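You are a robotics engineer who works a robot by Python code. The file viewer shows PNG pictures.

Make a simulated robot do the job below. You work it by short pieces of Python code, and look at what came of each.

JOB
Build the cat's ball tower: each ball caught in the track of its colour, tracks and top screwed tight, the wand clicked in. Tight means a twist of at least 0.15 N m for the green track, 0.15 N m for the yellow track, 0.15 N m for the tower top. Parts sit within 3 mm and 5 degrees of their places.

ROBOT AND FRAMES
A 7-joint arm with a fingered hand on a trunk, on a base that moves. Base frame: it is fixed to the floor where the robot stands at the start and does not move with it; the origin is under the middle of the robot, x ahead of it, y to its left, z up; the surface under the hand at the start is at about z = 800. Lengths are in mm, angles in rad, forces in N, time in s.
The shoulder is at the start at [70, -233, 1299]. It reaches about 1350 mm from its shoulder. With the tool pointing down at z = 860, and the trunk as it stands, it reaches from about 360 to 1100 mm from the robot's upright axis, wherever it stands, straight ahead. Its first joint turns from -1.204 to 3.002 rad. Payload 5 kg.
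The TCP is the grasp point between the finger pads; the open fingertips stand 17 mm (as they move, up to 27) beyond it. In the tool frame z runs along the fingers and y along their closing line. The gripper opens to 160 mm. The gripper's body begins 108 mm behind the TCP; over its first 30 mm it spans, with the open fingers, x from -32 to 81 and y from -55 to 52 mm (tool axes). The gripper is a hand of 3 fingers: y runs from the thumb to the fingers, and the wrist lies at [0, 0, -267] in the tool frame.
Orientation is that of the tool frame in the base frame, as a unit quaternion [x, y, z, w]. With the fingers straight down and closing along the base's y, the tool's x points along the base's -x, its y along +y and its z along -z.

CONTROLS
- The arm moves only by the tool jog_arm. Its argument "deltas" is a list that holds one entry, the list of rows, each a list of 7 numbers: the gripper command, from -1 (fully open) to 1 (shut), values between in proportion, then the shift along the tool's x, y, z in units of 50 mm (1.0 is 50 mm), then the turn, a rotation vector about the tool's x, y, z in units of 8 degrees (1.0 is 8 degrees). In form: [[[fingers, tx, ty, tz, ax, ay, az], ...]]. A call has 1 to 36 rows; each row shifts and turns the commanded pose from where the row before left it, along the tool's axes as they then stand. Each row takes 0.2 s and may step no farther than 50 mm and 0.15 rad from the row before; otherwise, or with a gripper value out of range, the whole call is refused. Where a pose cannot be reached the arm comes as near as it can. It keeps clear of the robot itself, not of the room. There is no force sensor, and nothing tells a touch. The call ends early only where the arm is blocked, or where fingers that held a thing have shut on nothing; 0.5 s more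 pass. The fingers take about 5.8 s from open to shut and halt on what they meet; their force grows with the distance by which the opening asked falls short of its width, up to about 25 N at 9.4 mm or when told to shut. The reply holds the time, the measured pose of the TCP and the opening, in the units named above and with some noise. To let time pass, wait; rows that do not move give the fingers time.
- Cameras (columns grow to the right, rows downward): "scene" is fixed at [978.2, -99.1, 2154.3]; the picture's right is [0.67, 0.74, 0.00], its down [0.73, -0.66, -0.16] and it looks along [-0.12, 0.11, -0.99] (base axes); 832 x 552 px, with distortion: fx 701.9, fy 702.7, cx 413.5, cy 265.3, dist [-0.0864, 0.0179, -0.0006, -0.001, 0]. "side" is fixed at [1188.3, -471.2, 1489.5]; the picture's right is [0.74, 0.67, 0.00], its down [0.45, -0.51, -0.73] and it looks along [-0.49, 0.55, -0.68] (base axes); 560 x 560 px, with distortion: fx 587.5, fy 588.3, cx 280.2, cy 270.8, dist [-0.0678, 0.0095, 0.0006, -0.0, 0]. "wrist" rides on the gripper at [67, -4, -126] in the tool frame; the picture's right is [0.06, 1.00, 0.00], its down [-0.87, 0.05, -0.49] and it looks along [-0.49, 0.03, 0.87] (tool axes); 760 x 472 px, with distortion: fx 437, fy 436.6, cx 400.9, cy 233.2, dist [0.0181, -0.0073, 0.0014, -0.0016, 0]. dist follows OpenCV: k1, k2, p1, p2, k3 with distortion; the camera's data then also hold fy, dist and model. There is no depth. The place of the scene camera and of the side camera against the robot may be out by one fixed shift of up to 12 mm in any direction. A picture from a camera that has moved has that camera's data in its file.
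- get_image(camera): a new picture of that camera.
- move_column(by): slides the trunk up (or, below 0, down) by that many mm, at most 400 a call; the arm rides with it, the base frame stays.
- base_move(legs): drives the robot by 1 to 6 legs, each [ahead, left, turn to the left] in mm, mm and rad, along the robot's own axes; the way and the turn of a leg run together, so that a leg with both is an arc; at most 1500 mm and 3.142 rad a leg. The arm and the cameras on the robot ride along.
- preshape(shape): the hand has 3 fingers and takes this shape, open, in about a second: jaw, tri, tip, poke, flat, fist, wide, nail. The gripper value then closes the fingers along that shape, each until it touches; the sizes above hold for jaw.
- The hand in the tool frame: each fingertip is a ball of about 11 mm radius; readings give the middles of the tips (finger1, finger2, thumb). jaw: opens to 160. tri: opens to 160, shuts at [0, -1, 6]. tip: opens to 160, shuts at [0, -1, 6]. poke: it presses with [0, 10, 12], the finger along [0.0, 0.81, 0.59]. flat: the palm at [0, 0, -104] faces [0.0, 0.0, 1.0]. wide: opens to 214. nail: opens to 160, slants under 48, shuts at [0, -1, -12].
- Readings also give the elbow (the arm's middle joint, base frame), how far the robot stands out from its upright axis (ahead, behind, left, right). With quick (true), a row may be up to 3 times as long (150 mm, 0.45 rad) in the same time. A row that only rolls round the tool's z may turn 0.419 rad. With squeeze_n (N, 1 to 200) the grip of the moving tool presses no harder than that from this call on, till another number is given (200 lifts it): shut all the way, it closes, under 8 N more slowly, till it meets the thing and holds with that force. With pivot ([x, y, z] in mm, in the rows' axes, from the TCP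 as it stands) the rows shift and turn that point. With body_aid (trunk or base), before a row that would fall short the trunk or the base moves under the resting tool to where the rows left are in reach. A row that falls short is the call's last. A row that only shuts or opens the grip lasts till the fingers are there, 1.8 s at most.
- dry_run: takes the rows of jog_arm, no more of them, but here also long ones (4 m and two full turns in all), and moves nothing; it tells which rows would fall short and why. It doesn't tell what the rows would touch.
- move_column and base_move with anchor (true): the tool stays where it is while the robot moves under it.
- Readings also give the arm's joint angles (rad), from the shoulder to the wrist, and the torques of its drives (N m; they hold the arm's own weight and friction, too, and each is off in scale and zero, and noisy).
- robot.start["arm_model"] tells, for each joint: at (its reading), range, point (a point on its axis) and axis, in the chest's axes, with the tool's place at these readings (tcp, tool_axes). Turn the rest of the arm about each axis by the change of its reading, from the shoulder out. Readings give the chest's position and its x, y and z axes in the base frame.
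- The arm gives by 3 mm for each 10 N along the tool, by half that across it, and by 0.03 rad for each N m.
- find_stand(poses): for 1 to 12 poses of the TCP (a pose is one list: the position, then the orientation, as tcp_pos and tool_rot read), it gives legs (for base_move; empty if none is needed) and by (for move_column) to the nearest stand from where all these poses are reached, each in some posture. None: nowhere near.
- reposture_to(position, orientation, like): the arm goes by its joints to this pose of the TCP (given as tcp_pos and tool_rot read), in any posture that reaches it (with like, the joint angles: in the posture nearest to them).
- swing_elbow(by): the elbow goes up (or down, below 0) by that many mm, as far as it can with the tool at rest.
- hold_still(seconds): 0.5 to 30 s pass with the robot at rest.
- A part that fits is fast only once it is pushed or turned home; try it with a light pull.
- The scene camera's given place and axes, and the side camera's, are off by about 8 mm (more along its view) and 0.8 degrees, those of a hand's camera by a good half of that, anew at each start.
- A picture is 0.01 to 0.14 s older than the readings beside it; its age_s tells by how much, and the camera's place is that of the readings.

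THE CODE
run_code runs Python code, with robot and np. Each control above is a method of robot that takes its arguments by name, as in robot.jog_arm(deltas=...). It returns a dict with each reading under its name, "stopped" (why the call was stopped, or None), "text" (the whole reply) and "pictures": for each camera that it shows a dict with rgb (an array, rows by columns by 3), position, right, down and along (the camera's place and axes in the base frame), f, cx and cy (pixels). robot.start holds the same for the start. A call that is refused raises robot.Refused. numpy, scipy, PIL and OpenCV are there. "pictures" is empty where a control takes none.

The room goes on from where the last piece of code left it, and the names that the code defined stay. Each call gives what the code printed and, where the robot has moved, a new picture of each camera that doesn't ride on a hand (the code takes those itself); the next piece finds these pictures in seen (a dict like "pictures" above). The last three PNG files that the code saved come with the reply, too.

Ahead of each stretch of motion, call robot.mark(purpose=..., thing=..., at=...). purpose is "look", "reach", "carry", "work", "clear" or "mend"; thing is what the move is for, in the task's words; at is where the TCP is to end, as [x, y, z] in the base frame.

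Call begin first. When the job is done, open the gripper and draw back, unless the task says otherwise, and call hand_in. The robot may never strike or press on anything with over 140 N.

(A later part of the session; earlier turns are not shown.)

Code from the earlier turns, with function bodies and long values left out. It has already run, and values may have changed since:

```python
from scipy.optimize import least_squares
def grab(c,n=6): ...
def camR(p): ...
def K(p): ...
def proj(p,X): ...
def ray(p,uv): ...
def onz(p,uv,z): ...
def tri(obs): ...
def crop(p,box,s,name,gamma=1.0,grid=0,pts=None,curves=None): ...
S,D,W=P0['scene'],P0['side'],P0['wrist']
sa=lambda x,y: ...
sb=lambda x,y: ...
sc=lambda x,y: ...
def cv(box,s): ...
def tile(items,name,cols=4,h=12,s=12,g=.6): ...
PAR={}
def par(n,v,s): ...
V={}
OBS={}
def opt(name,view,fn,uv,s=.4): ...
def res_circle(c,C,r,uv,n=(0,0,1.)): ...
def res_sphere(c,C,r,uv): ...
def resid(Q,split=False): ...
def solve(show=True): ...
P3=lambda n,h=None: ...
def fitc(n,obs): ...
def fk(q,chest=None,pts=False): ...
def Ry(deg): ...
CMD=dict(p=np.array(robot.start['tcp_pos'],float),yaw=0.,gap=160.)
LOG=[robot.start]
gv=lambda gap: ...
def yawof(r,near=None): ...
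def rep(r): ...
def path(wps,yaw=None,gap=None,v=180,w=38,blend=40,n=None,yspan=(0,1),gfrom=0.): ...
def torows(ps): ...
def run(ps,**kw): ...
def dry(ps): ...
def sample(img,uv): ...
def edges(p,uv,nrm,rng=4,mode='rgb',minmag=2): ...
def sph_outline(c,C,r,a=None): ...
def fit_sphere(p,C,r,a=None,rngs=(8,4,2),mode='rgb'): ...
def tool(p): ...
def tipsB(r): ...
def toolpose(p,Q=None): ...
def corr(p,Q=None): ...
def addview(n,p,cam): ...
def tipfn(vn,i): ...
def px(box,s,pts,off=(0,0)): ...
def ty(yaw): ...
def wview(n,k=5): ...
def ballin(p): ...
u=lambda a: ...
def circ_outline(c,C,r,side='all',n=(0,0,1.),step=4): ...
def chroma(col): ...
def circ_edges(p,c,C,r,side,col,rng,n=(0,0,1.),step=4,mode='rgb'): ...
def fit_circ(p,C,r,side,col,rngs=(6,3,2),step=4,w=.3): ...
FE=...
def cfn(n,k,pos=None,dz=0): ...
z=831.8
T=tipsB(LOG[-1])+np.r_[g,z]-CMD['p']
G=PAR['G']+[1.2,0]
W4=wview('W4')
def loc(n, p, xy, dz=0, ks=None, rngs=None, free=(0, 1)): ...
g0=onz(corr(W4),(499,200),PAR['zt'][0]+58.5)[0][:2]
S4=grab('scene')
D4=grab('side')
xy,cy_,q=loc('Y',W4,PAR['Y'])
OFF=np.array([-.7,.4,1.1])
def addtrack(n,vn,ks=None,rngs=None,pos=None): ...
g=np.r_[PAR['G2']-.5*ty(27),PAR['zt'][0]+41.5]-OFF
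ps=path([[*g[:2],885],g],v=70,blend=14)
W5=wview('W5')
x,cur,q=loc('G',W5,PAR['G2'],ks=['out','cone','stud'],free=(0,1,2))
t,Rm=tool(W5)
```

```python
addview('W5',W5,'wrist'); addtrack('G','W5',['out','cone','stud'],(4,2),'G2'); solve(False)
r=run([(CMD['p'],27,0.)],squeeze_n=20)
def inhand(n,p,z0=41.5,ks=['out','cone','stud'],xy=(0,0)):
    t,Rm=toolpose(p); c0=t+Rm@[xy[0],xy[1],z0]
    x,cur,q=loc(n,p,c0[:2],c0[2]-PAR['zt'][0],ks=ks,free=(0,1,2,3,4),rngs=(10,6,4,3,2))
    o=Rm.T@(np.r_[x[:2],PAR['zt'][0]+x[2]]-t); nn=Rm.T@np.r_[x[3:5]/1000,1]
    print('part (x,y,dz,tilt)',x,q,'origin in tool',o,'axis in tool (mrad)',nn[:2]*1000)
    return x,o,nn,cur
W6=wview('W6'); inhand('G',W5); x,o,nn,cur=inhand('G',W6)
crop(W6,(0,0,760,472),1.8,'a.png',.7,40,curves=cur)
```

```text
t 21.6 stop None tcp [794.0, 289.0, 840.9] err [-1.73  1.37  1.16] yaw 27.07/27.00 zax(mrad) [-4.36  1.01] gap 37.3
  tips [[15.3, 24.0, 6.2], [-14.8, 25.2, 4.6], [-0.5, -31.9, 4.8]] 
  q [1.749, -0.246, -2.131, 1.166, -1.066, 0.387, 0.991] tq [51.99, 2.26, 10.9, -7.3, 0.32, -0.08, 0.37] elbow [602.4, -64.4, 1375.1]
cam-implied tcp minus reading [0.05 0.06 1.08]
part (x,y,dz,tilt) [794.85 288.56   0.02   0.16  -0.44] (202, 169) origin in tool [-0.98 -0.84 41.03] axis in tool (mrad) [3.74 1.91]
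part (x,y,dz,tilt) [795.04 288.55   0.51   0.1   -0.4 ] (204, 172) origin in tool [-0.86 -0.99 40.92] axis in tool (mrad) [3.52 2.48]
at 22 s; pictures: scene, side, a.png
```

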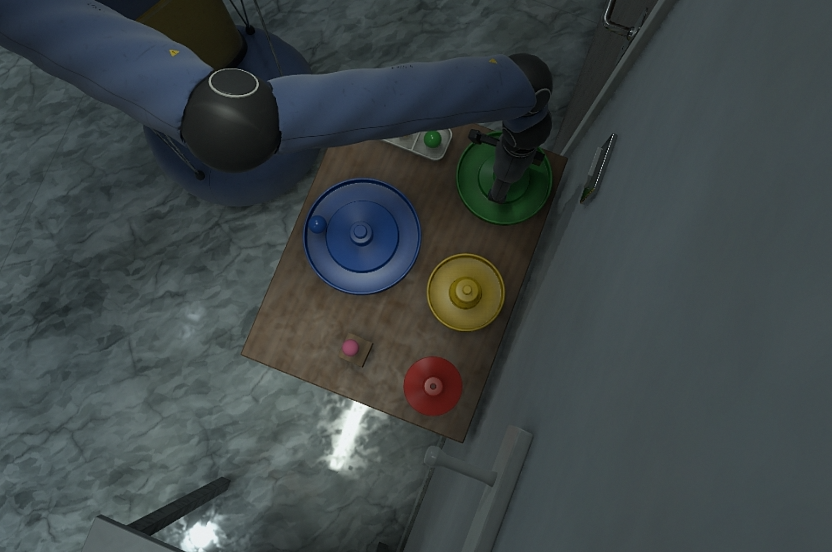

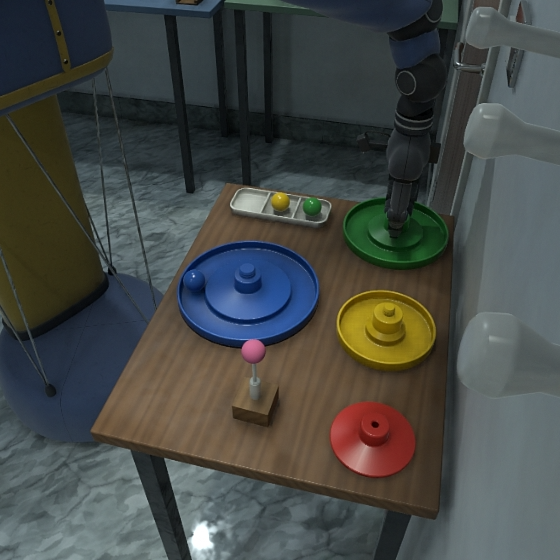

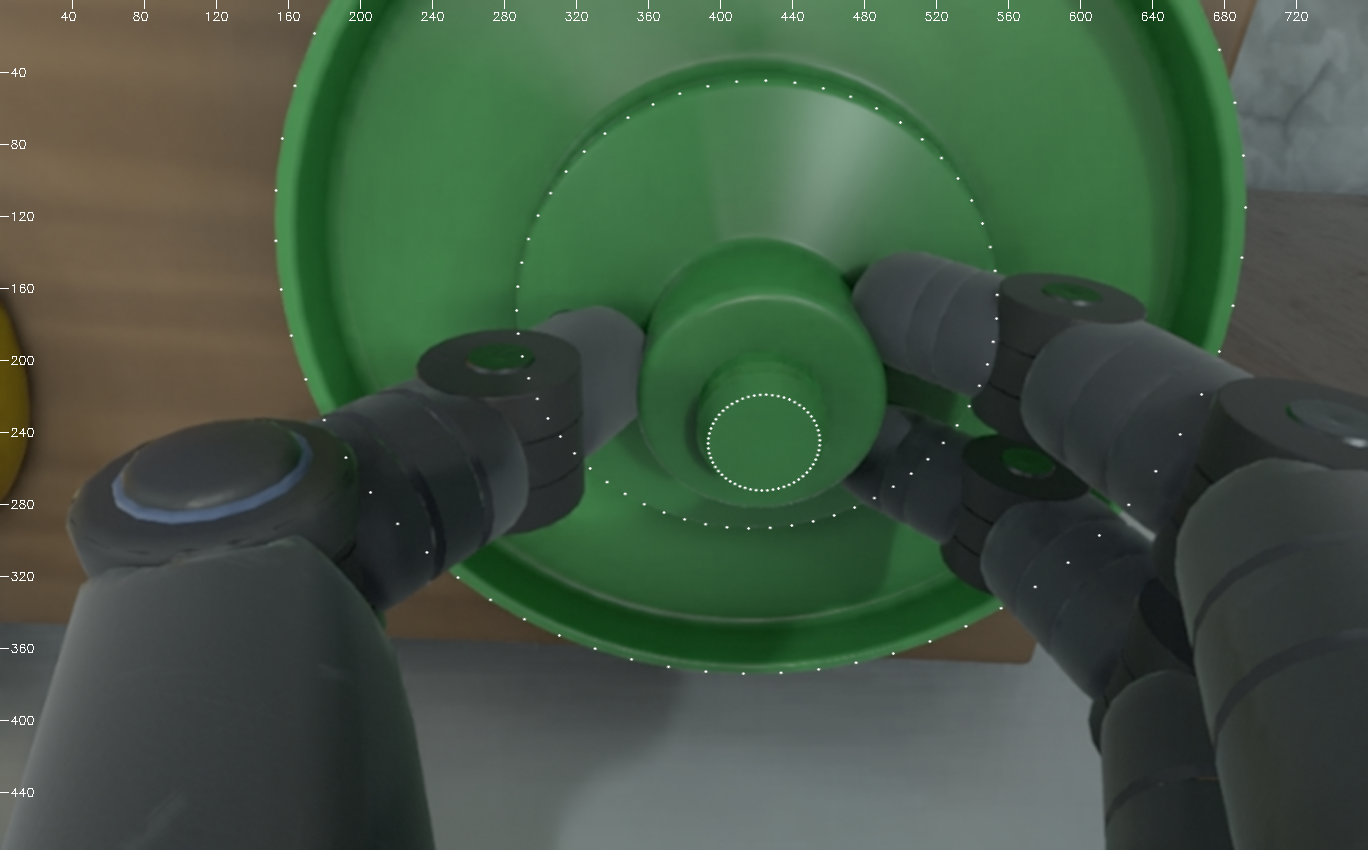

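```python
def at(xy,z,yaw,o): return np.r_[xy,z]-Ry(yaw)@np.array(o,float)-OFF
oG=o.copy(); zt=PAR['zt'][0]; B=PAR['B'].copy(); print(B,zt)
Y0=232.
e=at(B,zt+68,Y0,oG)
ps=path([[*CMD['p'][:2],940],[*e[:2],940],e],yaw=Y0,w=42,blend=[50,28],yspan=(.04,.99)); print(len(ps))
dry(ps)
print(robot.dry_run(deltas=[[[1,*(Ry(27).T@(e-CMD['p'])/50),0,0,-(Y0-27)/8],[1,0,0,.4,0,0,0],[1,0,0,0,0,0,300/8]]])['text'])
```

```text
[700.05   0.88] 799.4585817175248
29
every row is in reach
fingertips at the last pose, as now bent (base frame): [[729.0, -2.0, 903.0], [712.0, -26.0, 904.0], [676.0, 21.0, 905.0]]
every row is in reach
fingertips at the last pose, as now bent (base frame): [[718.0, 24.0, 882.0], [730.0, -3.0, 883.0], [671.0, -11.0, 884.0]]
at 22 s; pictures: scene, side
```

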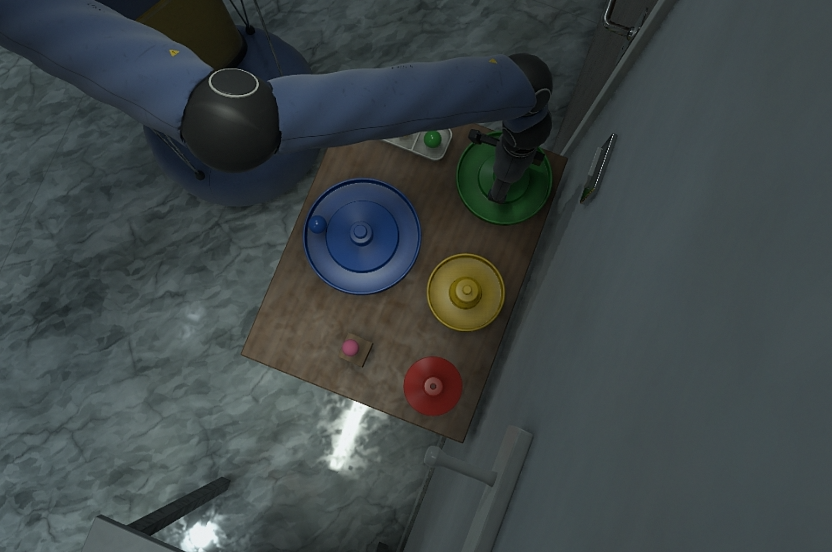

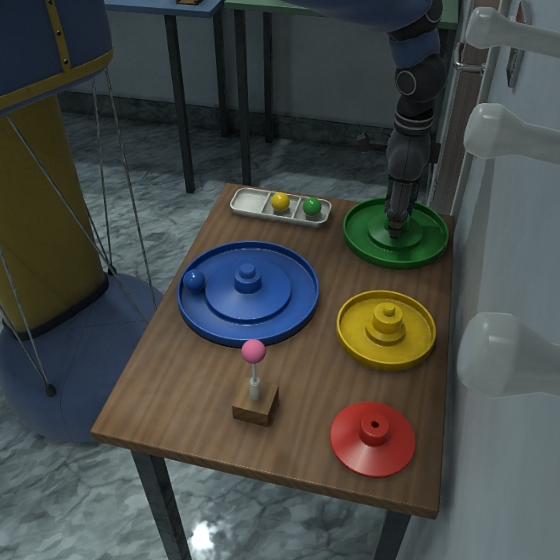

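```python
robot.mark(purpose='carry',thing='green track',at=[*map(float,at(B,zt+52,Y0,oG))])
r=run(ps); print(r["joints allow a turn about the tool's z of"] if "joints allow a turn about the tool's z of" in r else r['text'])
W7=wview('W7'); x,o,nn,cur=inhand('G',W7)
D7=grab('side');S7=grab('scene');addview('D7',D7,'side');addview('S7',S7,'scene')
xb,cb,q=loc('B',W7,B,ks=['out']); print('blue in wrist',xb,q)
xs,cs,q=loc('G',D7,x[:2],x[2],ks=['out','cone','bot'],free=(0,1)); print('green side',xs,q)
xs2,cs2,q=loc('G',S7,x[:2],x[2],ks=['out','cone'],free=(0,1)); print('green scene',xs2,q)
crop(W7,(0,0,760,472),1.8,'a.png',.7,40,curves=cur+cb)
crop(D7,(160,160,340,350),6,'b.png',.6,20,curves=cs)
crop(S7,(290,160,440,310),7,'c.png',.6,20,curves=cs2)
```

```text
t 28.6 stop None tcp [702.6, 1.4, 908.5] err [0.54 0.85 1.22] yaw 231.95/232.00 zax(mrad) [-3.55  2.72] gap 36.2
  tips [[15.3, 24.0, 6.2], [-15.0, 25.0, 6.1], [-0.5, -31.9, 4.8]] 
  q [2.004, 0.237, -2.236, 1.888, -0.925, 0.237, -2.463] tq [47.67, -2.43, 12.42, -4.8, 0.62, -0.18, 0.28] elbow [581.0, -338.9, 1512.6]
[5.585, -0.698]
cam-implied tcp minus reading [-1.44  0.6   1.09]
part (x,y,dz,tilt) [701.3    1.55  66.66   3.77 -18.34] (193, 119) origin in tool [-0.68 -0.93 42.39] axis in tool (mrad) [-12.17   9.8 ]
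Traceback (most recent call last):
  File "code22", line 6, in <module>
    xb,cb,q=loc('B',W7,B,ks=['out']); print('blue in wrist',xb,q)
            ~~~^^^^^^^^^^^^^^^^^^^^^
  File "code18", line 18, in loc
    s=least_squares(f,x[free],loss='cauchy',f_scale=.5); x[free]=s.x
  File "code18", line 17, in f
    return np.concatenate([res_circle(c,*geo(xx,k)[:2],e,geo(xx,k)[2]) for k,e in E.items()])
           ~~~~~~~~~~~~~~^^^^^^^^^^^^^^^^^^^^^^^^^^^^^^^^^^^^^^^^^^^^^^^^^^^^^^^^^^^^^^^^^^^^
ValueError: need at least one array to concatenate
at 29 s; pictures: scene, side
```

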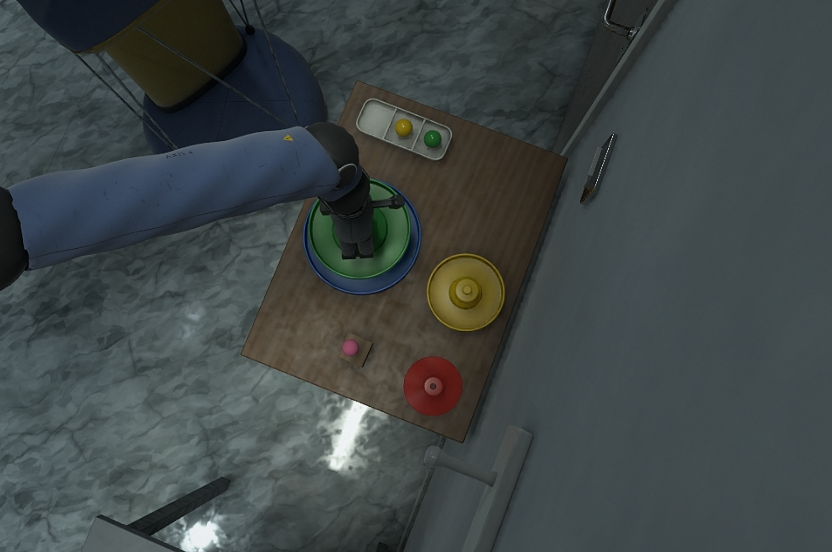

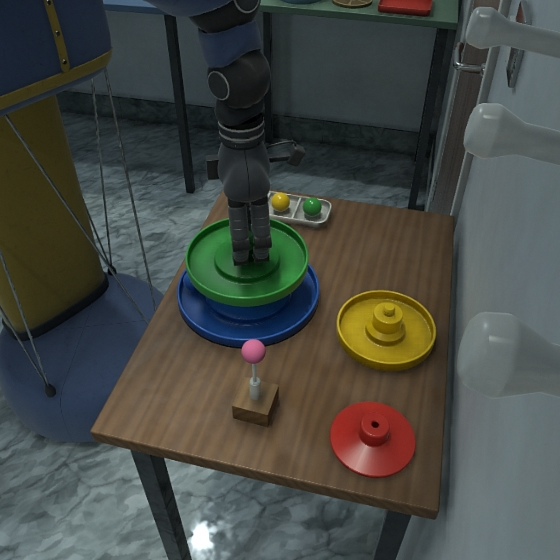

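```python
def locT(n,p,x0,ks,free=(0,1),rngs=None,mode='rgb'):
    c=corr(p); wr=p['cam']=='wrist'; x=np.array(x0,float); free=list(free); z0=PAR['zt'][0]
    def geo(x,k):
        nn=np.r_[x[3:5]/1000,1.];nn/=np.linalg.norm(nn); return np.r_[x[:2],z0+x[2]]+nn*PAR[n+k][1],PAR[n+k][0],nn
    for rng in rngs or ((6,4,3,2) if wr else (2.4,2,1.6)):
        E={}
        for k in ks:
            C,r_,nn=geo(x,k); e=circ_edges(p,c,C,r_,FE[n][k][2],n,rng,nn,2 if r_>40 else 6,'ridge' if k=='rim' else 'rgb')
            if len(e): E[k]=e
        if not E: return x*np.nan,[],(0,0)
        def f(y):
            xx=x.copy();xx[free]=y
            return np.concatenate([res_circle(c,*geo(xx,k)[:2],e,geo(xx,k)[2]) for k,e in E.items()])
        s=least_squares(f,x[free],loss='cauchy',f_scale=.4); x[free]=s.x
    return x,[circ_outline(c,*geo(x,k)[:2],FE[n][k][2],geo(x,k)[2],6)[0] for k in E],(len(s.fun),int((np.abs(s.fun)<.5).sum()))
for n,r_ in [('B',113.5),('G',93.5),('Y',73.5)]: FE[n]['rim']=(r_,19.5,'all'); par(n+'rim',[r_,19.5],[.5,1])
for nm,p in [('D',D),('S',S),('D7',D7),('S7',S7)]: print('B',nm,*locT('B',p,[*B,0,0,0],['rim'])[::2])
for nm,p in [('D',D),('S',S)]: print('G0',nm,*locT('G',p,[*PAR['G'],0,0,0],['rim'])[::2],PAR['G'])
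xs,cs,q=locT('G',D7,x,['rim']); print('green side',xs,q)
xs2,cs2,q=locT('G',S7,x,['rim']); print('green scene',xs2,q)
print(locT('G',D7,x+[0,0,1,0,0],['rim'])[0])
crop(W7,(0,0,760,472),1.8,'a.png',.7,40,curves=cur)
crop(D7,(160,190,340,350),7,'b.png',.6,20,curves=cs)
crop(S7,(290,160,440,310),7,'c.png',.6,20,curves=cs2)
```

```text
B D [699.87   0.75   0.     0.     0.  ] (179, 165)
B S [699.44   1.34   0.     0.     0.  ] (180, 176)
B D7 [699.87   0.86   0.     0.     0.  ] (113, 103)
B S7 [699.09   1.49   0.     0.     0.  ] (133, 132)
G0 D [801.07 259.99   0.     0.     0.  ] (180, 180) [802.03 259.28]
G0 S [801.2  259.39   0.     0.     0.  ] (180, 180) [802.03 259.28]
green side [698.57   2.86  66.66   3.77 -18.34] (158, 136)
green scene [699.42   2.46  66.66   3.77 -18.34] (138, 138)
[699.32   2.09  67.66   3.77 -18.34]
at 29 s; pictures: a.png, b.png, c.png
```

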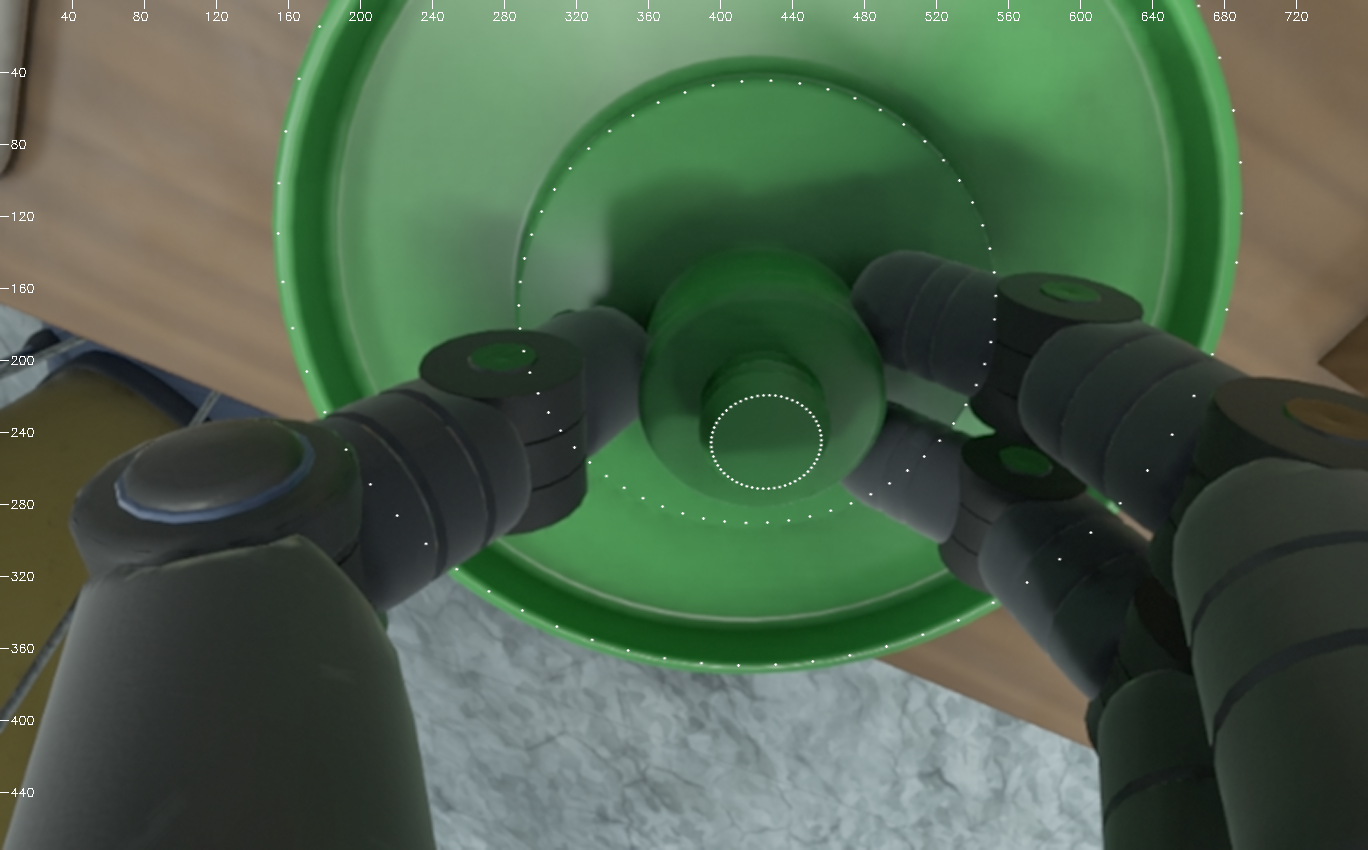

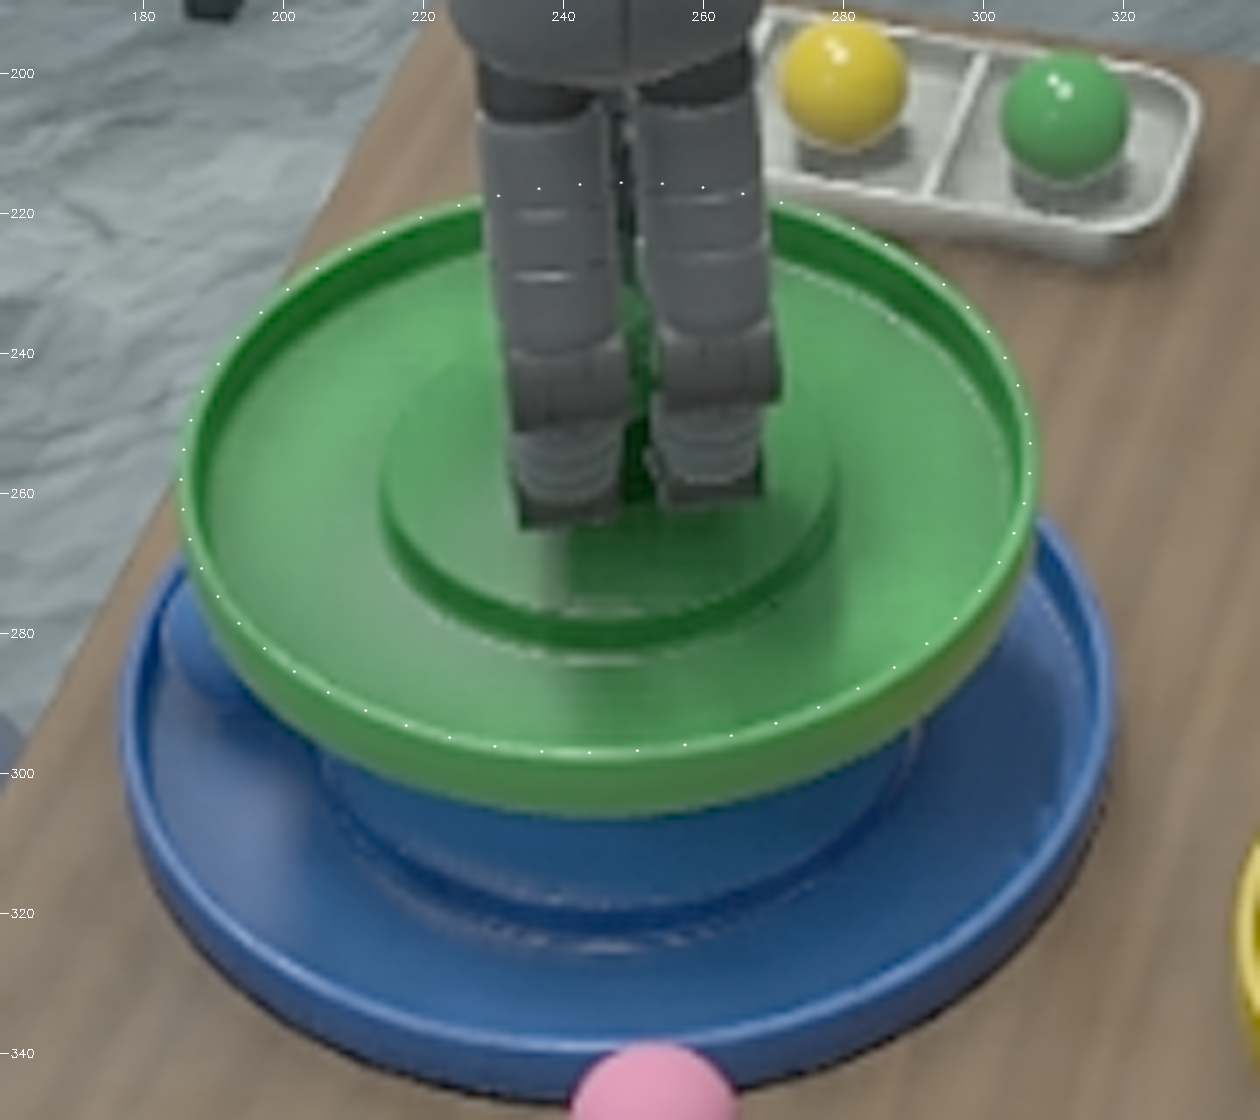

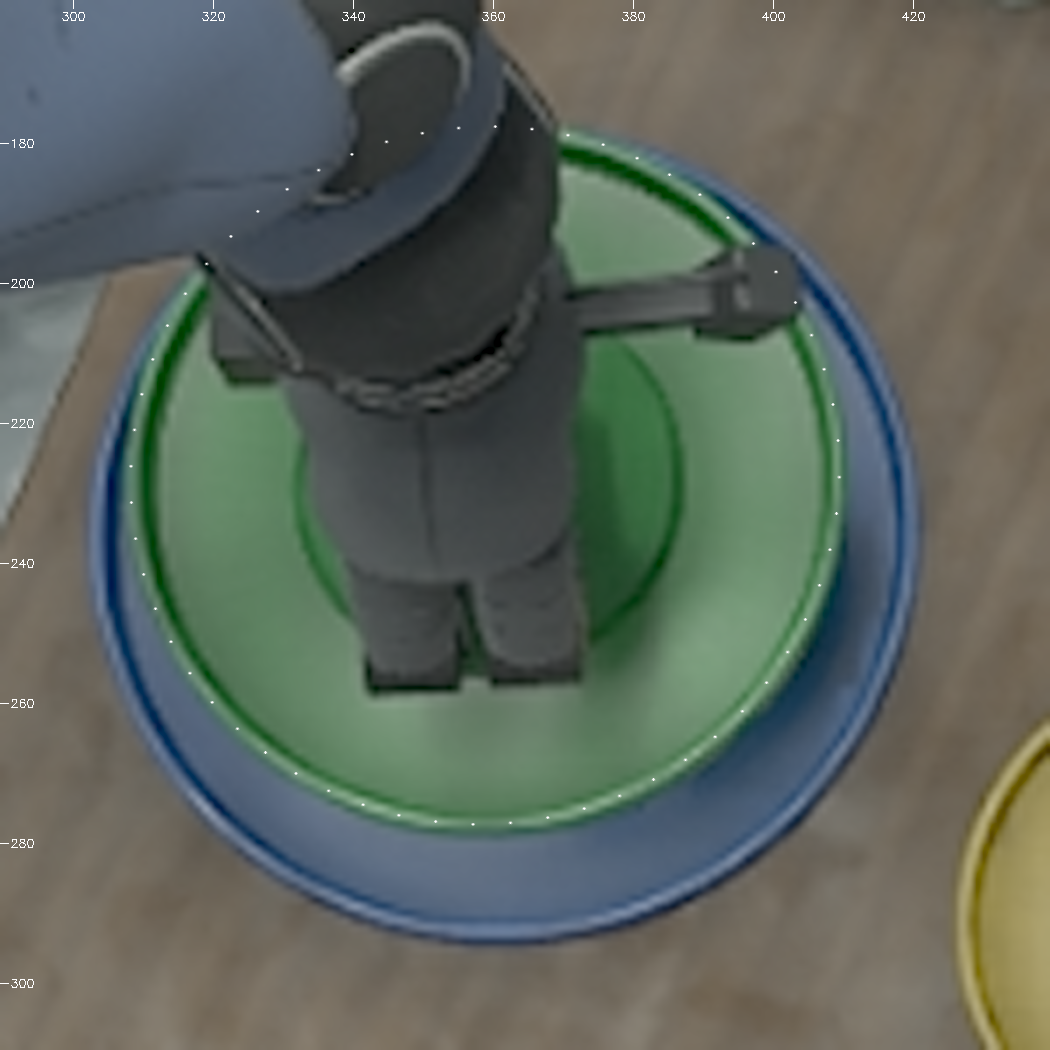

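```python
def nchroma(col): return lambda I:100*chroma(col)(I)/(I.mean(-1)+20)
def locT(n,p,x0,ks,free=(0,1),rngs=None):
    c=corr(p); wr=p['cam']=='wrist'; x=np.array(x0,float); free=list(free); z0=PAR['zt'][0]
    def geo(x,k):
        nn=np.r_[x[3:5]/1000,1.];nn/=np.linalg.norm(nn); return np.r_[x[:2],z0+x[2]]+nn*PAR[n+k][1],PAR[n+k][0],nn
    for rng in rngs or ((8,5,3,2) if wr else (2.4,2,1.6)):
        E={}
        for k in ks:
            C,r_,nn=geo(x,k); e=circ_edges(p,c,C,r_,FE[n][k][2],n,rng,nn,2 if r_>40 else 6,'ridge' if k=='rim' else chroma(n) if k=='out' else 'rgb')
            if len(e): E[k]=e
        if not E: return x*np.nan,[],(0,0)
        def f(y):
            xx=x.copy();xx[free]=y
            return np.concatenate([res_circle(c,*geo(xx,k)[:2],e,geo(xx,k)[2]) for k,e in E.items()])
        s=least_squares(f,x[free],loss='cauchy',f_scale=.4); x[free]=s.x
    return x,[circ_outline(c,*geo(x,k)[:2],FE[n][k][2],geo(x,k)[2],6)[0] for k in E],(len(s.fun),int((np.abs(s.fun)<.5).sum()))
def inhand(n,p,z0=41.5,ks=['out','cone','stud'],xy=(-.8,-1)):
    t,Rm=toolpose(p); c0=t+Rm@[xy[0],xy[1],z0]
    x,cur,q=locT(n,p,[*c0[:2],c0[2]-PAR['zt'][0],0,0],ks,(0,1,2),(10,6))
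    x,cur,q=locT(n,p,x,ks,(0,1,2,3,4),(5,3,2))
    o=Rm.T@(np.r_[x[:2],PAR['zt'][0]+x[2]]-t); nn=Rm.T@np.r_[x[3:5]/1000,1]
    print('wrist: part (x,y,dz,tilt)',x,q,'origin in tool',o,'axis in tool (mrad)',nn[:2]*1000)
    return x,o,nn,cur
def stereo(n,ps_,x0,k='rim',free=(0,1,2)):
    x=np.array(x0,float); free=list(free); z0=PAR['zt'][0]; cs=[corr(p) for p in ps_]
    def geo(x):
        nn=np.r_[x[3:5]/1000,1.];nn/=np.linalg.norm(nn); return np.r_[x[:2],z0+x[2]]+nn*PAR[n+k][1],PAR[n+k][0],nn
    for rng in (3,2,1.6):
        C,r_,nn=geo(x); E=[circ_edges(p,c,C,r_,FE[n][k][2],n,rng,nn,2,'ridge' if k=='rim' else chroma(n)) for p,c in zip(ps_,cs)]
        def f(y):
            xx=x.copy();xx[free]=y; C,r_,nn=geo(xx)
            return np.concatenate([res_circle(c,C,r_,e,nn) for c,e in zip(cs,E) if len(e)])
        s=least_squares(f,x[free],loss='cauchy',f_scale=.3); x[free]=s.x
    return x,(len(s.fun),int((np.abs(s.fun)<.5).sum()))
def fixed():
    d=grab('side',5);s=grab('scene',5);d['cam']='side';s['cam']='scene';return [d,s]
inhand('G',W6);x,o,nn,cur=inhand('G',W7)
xb=stereo('B',[D7,S7],[*B,0,0,0])[0]; xg=stereo('G',[D7,S7],[*B,67,*x[3:5]])[0]; print(xb,xg,stereo('G',[D7,S7],[*B,67,0,0],free=range(5)),stereo('B',[D7,S7],[*B,0,0,0],free=range(5)))
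d=xb[:2]-xg[:2]; assert np.linalg.norm(d)<2
p1=CMD['p']+[*d,-5]; p2=CMD['p']+[*d,51-(xg[2]-xb[2])]
robot.mark(purpose='carry',thing='green track',at=[*map(float,p2)])
r=run(path([p1,p2],v=20,blend=3))
F=fixed(); print(stereo('B',F,[*B,0,0,0]),stereo('G',F,[*B,53,0,0],free=range(5)))
W8=wview('W8'); x,o,nn,cur=inhand('G',W8)
crop(W8,(0,0,760,472),1.5,'a.png',.7,40,curves=cur)
```

```text
wrist: part (x,y,dz,tilt) [795.04 288.57   0.49   0.37  -0.52] (274, 207) origin in tool [-0.87 -0.98 40.95] axis in tool (mrad) [3.33 2.25]
wrist: part (x,y,dz,tilt) [700.79   1.52  67.95  18.43  -6.62] (274, 183) origin in tool [-1.02 -1.32 41.1 ] axis in tool (mrad) [ 6.1  14.12]
[698.89   1.69  -1.64   0.     0.  ] [698.94   2.29  67.27  18.43  -6.62] (array([699.06,   2.2 ,  67.24,  14.99,  -4.64]), (296, 290)) (array([698.94,   1.7 ,  -1.77,  -1.76,   0.  ]), (245, 241))
t 30.3 stop None tcp [701.3, -0.2, 893.3] err [-0.72 -0.15  3.93] yaw 231.85/232.00 zax(mrad) [0. 0.] gap 36.6
  tips [[15.3, 24.0, 6.2], [-15.0, 25.0, 6.1], [-0.5, -31.9, 4.8]] 
  q [1.983, 0.234, -2.244, 1.881, -0.918, 0.215, -2.464] tq [44.17, -3.45, 12.7, -5.36, 1.09, -0.1, 0.29] elbow [584.8, -335.5, 1498.4]
(array([699.06,   1.84,  -1.65,   0.  ,   0.  ]), (263, 257)) (array([699.4 ,   1.63,  50.67,  -2.63,  -0.63]), (298, 297))
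cam-implied tcp minus reading [-0.89  0.33  0.5 ]
wrist: part (x,y,dz,tilt) [700.06  -0.35  53.08   0.62   0.61] (271, 185) origin in tool [-0.88 -0.88 40.76] axis in tool (mrad) [0.86 0.11]
at 30 s; pictures: scene, side, a.png
```

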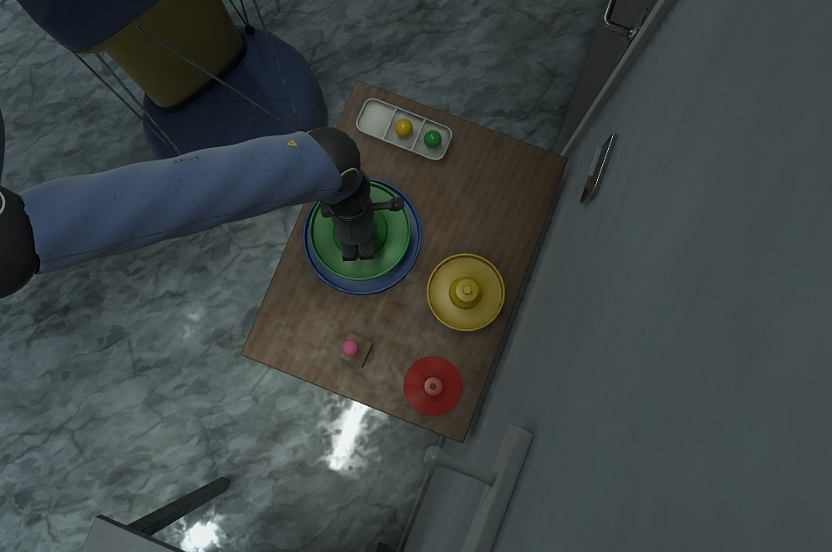

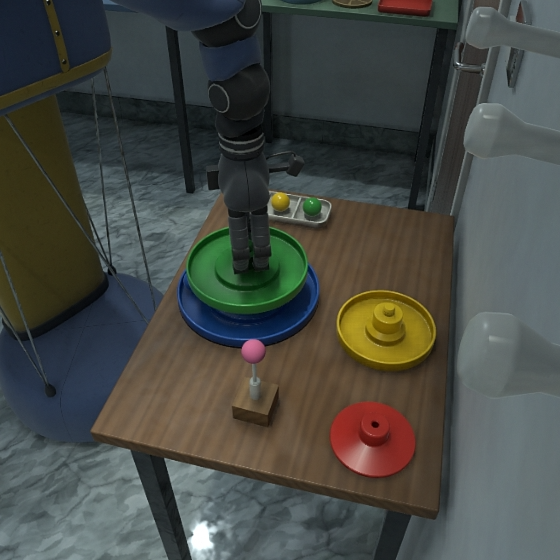

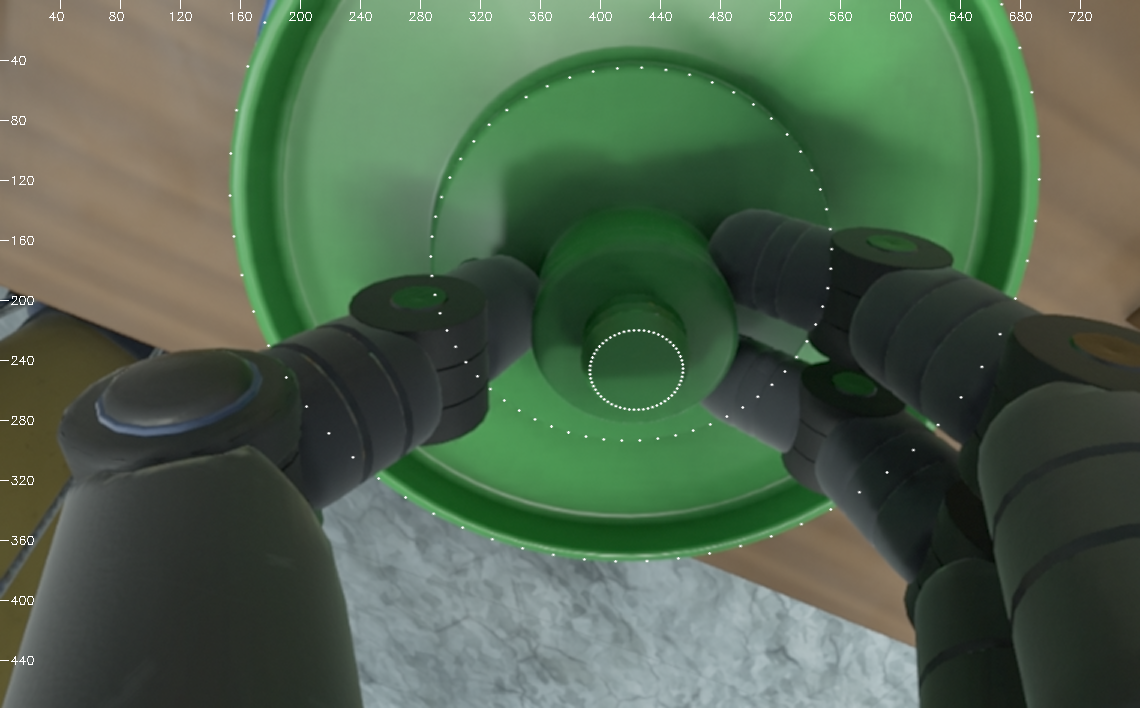

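```python
def screw(dyaw,dz,o,step=8.4,axis=None,gap=None):
    o=np.array([o[0],o[1],0.]); a0=CMD['p']+Ry(CMD['yaw'])@o; a1=a0+[0,0,dz]
    if axis is not None: a1[:2]=axis
    n=2
    def prof(n):
        k=np.arange(n)+.5; vv=np.minimum(1,np.minimum(k,n-k)/min(1.5,n/2)); return np.cumsum(vv)/vv.sum()
    while np.diff(np.r_[0,prof(n)]).max()*abs(dyaw)>step: n+=1
    return [(a0+(a1-a0)*s-Ry(CMD['yaw']+dyaw*s)@o,CMD['yaw']+dyaw*s,CMD['gap'] if gap is None else gap) for s in prof(n)]
def check(n,h,below='B',hb=0,img=True):
    F=fixed(); xb=stereo(below,F,[*B,hb-1.5,0,0])[0]; xg,q=stereo(n,F,[*B,h-1.5,0,0],free=range(5))
    print('below',xb,'part',xg,q,'rel',xg[:3]-xb[:3])
    w=wview('Wt'); x,o,nn,cur=inhand(n,w)
    if img: crop(w,(0,0,760,472),1.3,'a.png',.7,40,curves=cur)
    return xg[:3]-xb[:3],o,F,w
oG=o.copy()
robot.mark(purpose='work',thing='green track',at=[*map(float,CMD['p']-[0,0,2])])
try: r=run(screw(-180,-2,oG,13),squeeze_n=12); STEP=13
except robot.Refused as ex:
    print(ex); r=run(screw(-180,-2,oG),squeeze_n=12); STEP=8.4
rel,o,F,w=check('G',50)
```

```text
t 34.0 stop None tcp [698.6, 1.2, 890.6] err [-0.94  1.55  3.23] yaw 51.80/52.00 zax(mrad) [1.85 5.34] gap 36.1
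  tips [[15.3, 24.0, 6.2], [-15.0, 25.0, 6.1], [-0.3, -32.0, 4.2]] 
  q [1.791, 0.34, -1.97, 1.861, -1.199, 0.105, 0.593] tq [46.35, -2.16, 12.34, -3.75, -0.18, -0.67, 0.2] elbow [604.4, -387.0, 1405.3]
below [699.03   1.79  -1.59   0.     0.  ] part [699.37   1.62  48.66  -2.93  -1.21] (297, 297) rel [ 0.34 -0.17 50.25]
cam-implied tcp minus reading [0.07 0.61 0.77]
wrist: part (x,y,dz,tilt) [699.71   1.56  50.21  -3.18  -0.5 ] (271, 174) origin in tool [-0.75 -0.73 40.93] axis in tool (mrad) [-2.99  4.04]
at 34 s; pictures: scene, side, a.png
```

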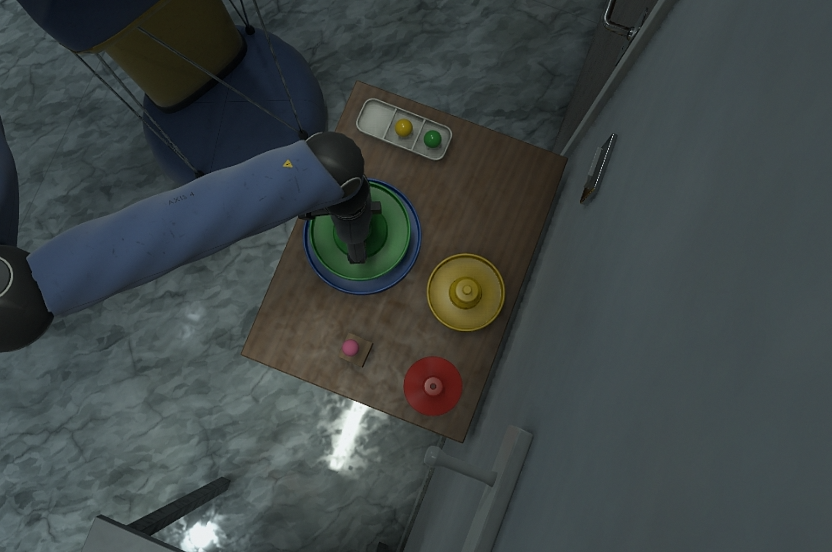

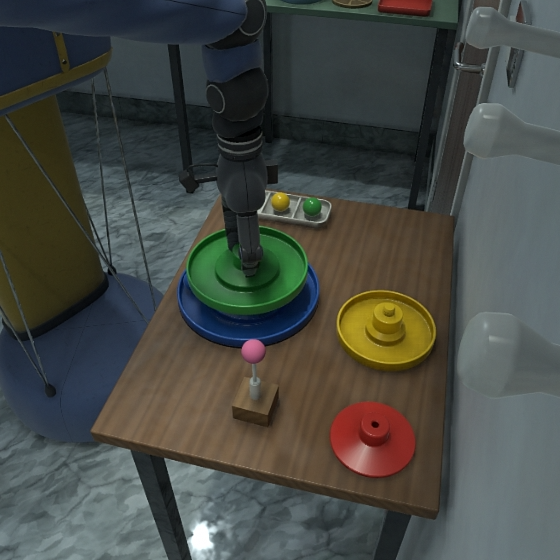

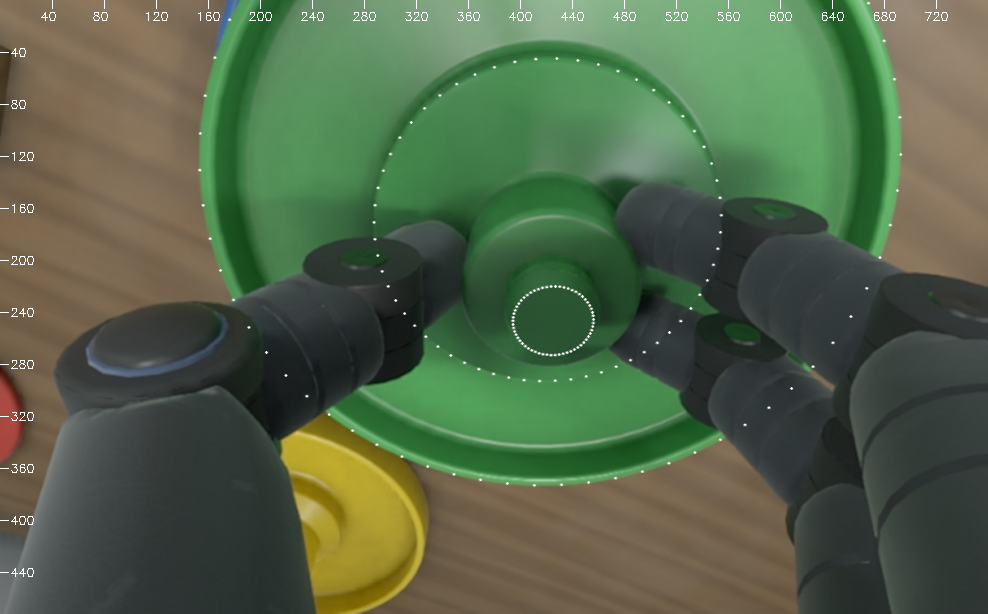

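```python
print(r["joints allow a turn about the tool's z of"])
robot.mark(purpose='work',thing='green track',at=[*map(float,CMD['p']-[0,0,1])])
r=run(screw(-126,-.6,oG,14))
rel,o,F,w=check('G',48.8)
print(r["joints allow a turn about the tool's z of"])
```

```text
[2.443, -3.665]
t 36.6 stop None tcp [701.5, 1.4, 889.9] err [0.11 0.51 3.13] yaw -74.06/-74.00 zax(mrad) [-2.8  -0.39] gap 35.8
  tips [[15.3, 24.0, 6.2], [-15.0, 25.0, 6.1], [-0.3, -32.0, 4.2]] 
  q [1.772, 0.342, -1.948, 1.852, -1.223, 0.094, 2.782] tq [46.66, -3.22, 13.9, -2.18, -0.41, 0.26, 0.28] elbow [604.4, -388.7, 1394.5]
below [699.01   1.84  -1.7    0.     0.  ] part [699.44   1.62  47.26  -2.46  -0.8 ] (292, 291) rel [ 0.43 -0.22 48.96]
cam-implied tcp minus reading [-0.9  -0.66 -0.14]
wrist: part (x,y,dz,tilt) [701.07   0.31  49.18   1.12   2.92] (275, 201) origin in tool [-0.94 -0.6  41.26] axis in tool (mrad) [ 2.89 -0.92]
[0.175, -5.934]
at 37 s; pictures: scene, side, a.png
```

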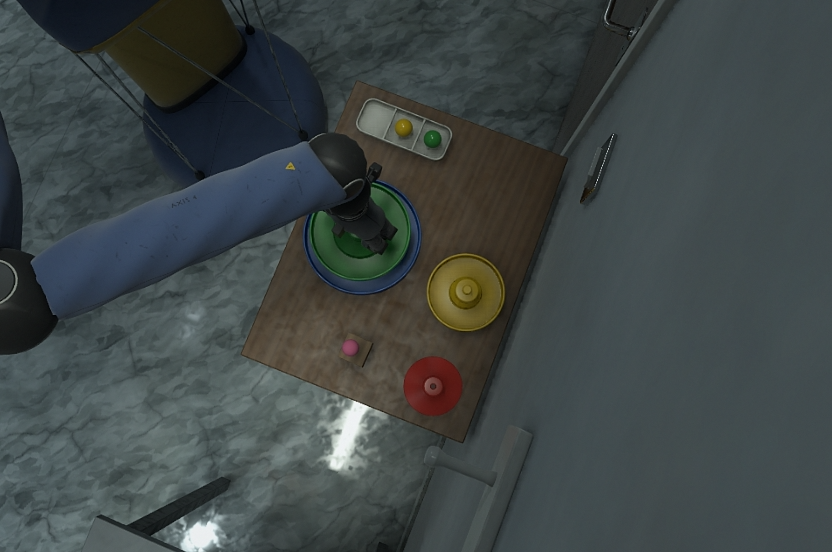

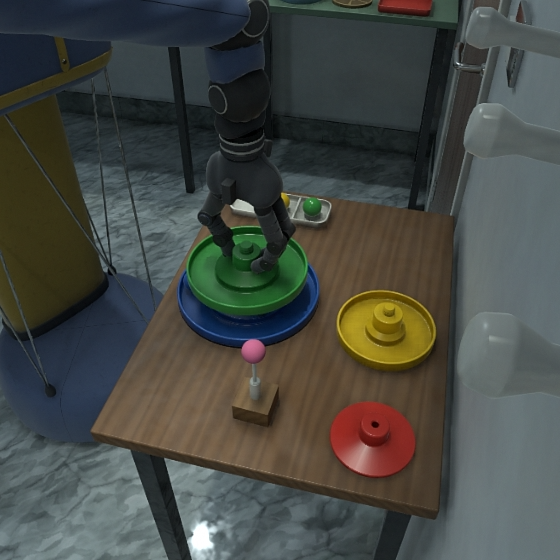

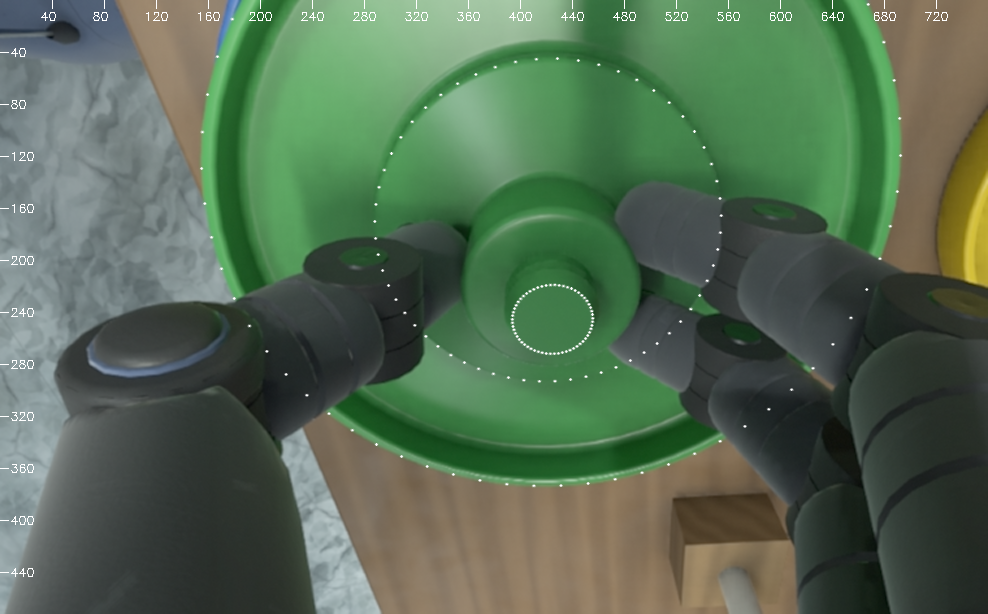

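```python
robot.mark(purpose='work',thing='green track',at=[*map(float,CMD['p'])])
def regrip(dyaw,dz,o,gap=52,sq=12):
    ps=[(CMD['p'].copy(),CMD['yaw'],gap)]+screw(dyaw,dz,o,21,gap=gap)
    ps+=[(ps[-1][0],ps[-1][1],gap),(ps[-1][0],ps[-1][1],0.)]
    return run(ps,squeeze_n=sq)
r=regrip(300,1.6,oG)
rel,o,F,w=check('G',48.8)
```

```text
t 43.1 stop None tcp [701.8, 0.9, 888.4] err [-0.23  1.08  0.03] yaw 226.05/226.00 zax(mrad) [-1.06 -2.62] gap 37.0
  tips [[15.4, 24.3, 5.5], [-15.0, 25.0, 6.1], [0.5, -32.6, 4.1]] 
  q [2.143, 0.07, -2.513, 1.902, -0.586, 0.295, -2.244] tq [45.27, 0.57, 7.98, -5.56, 1.12, 0.22, 0.34] elbow [558.8, -249.0, 1575.4]
below [699.06   1.85  -1.64   0.     0.  ] part [699.36   1.67  47.29  -2.04  -0.55] (300, 299) rel [ 0.3  -0.19 48.93]
cam-implied tcp minus reading [-2.53 -0.13  0.78]
wrist: part (x,y,dz,tilt) [700.44   1.05  48.07   2.05   1.22] (272, 188) origin in tool [-0.73 -1.13 40.87] axis in tool (mrad) [-0.32  1.69]
at 43 s; pictures: scene, side, a.png
```

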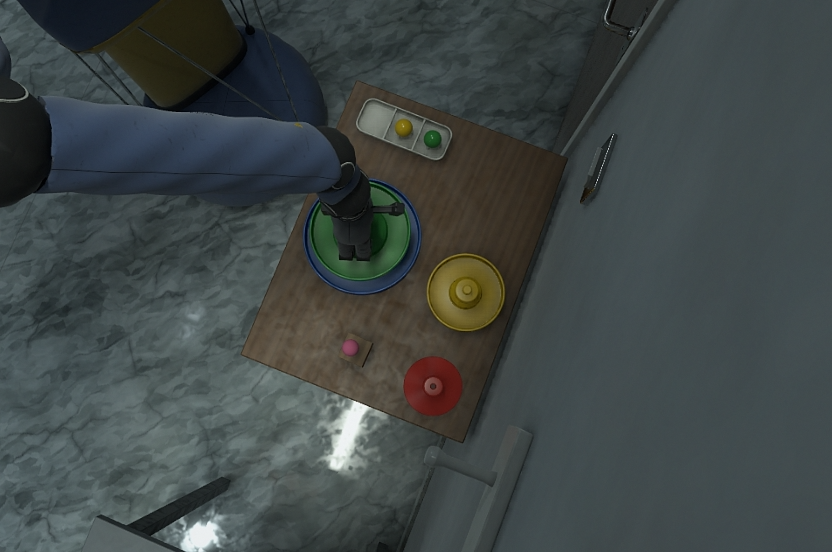

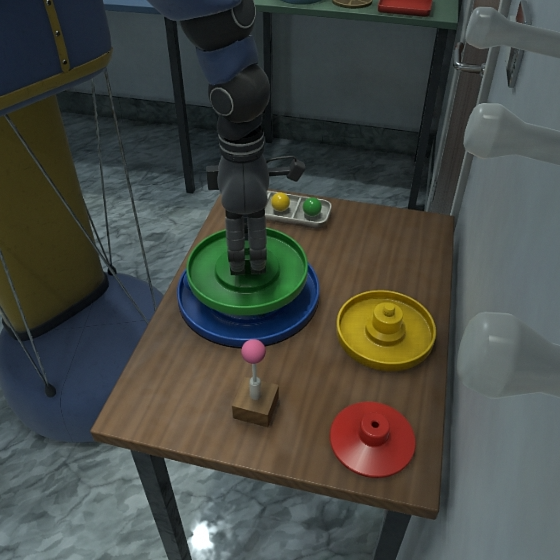

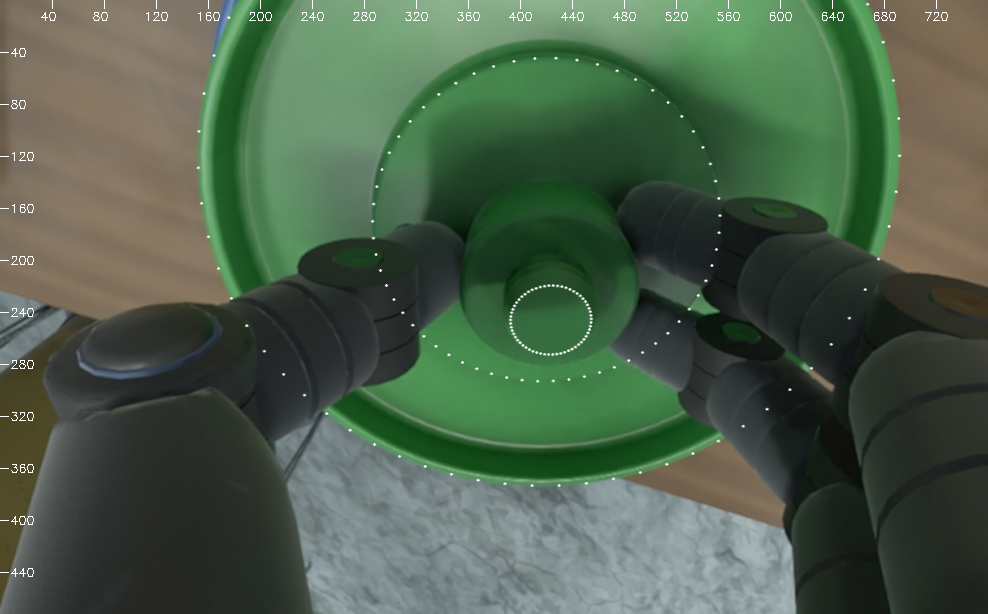

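```python
robot.mark(purpose='work',thing='green track',at=[*map(float,CMD['p']-[0,0,3.6])])
r=run(screw(-225,-3.6,oG,14))
rel,o,F,w=check('G',46.4)
```

```text
t 47.1 stop None tcp [699.2, 1.0, 886.3] err [-0.68  0.33  1.53] yaw 0.92/1.00 zax(mrad) [0. 0.] gap 35.4
  tips [[14.4, 24.3, 5.5], [-15.9, 25.9, 5.9], [0.0, -31.5, 4.8]] 
  q [1.778, 0.339, -1.963, 1.857, -1.21, 0.094, 1.478] tq [46.59, -1.05, 11.9, -2.25, -1.09, 0.28, 0.29] elbow [603.1, -389.1, 1397.4]
below [698.94   1.57  -1.66   0.     0.  ] part [699.3    1.42  44.64  -4.25  -1.92] (283, 282) rel [ 0.36 -0.15 46.3 ]
cam-implied tcp minus reading [-0.27  0.18  0.3 ]
wrist: part (x,y,dz,tilt) [700.2    0.36  46.    -3.03   2.62] (260, 166) origin in tool [-0.99 -0.66 40.84] axis in tool (mrad) [2.99 2.67]
at 47 s; pictures: scene, side, a.png
```

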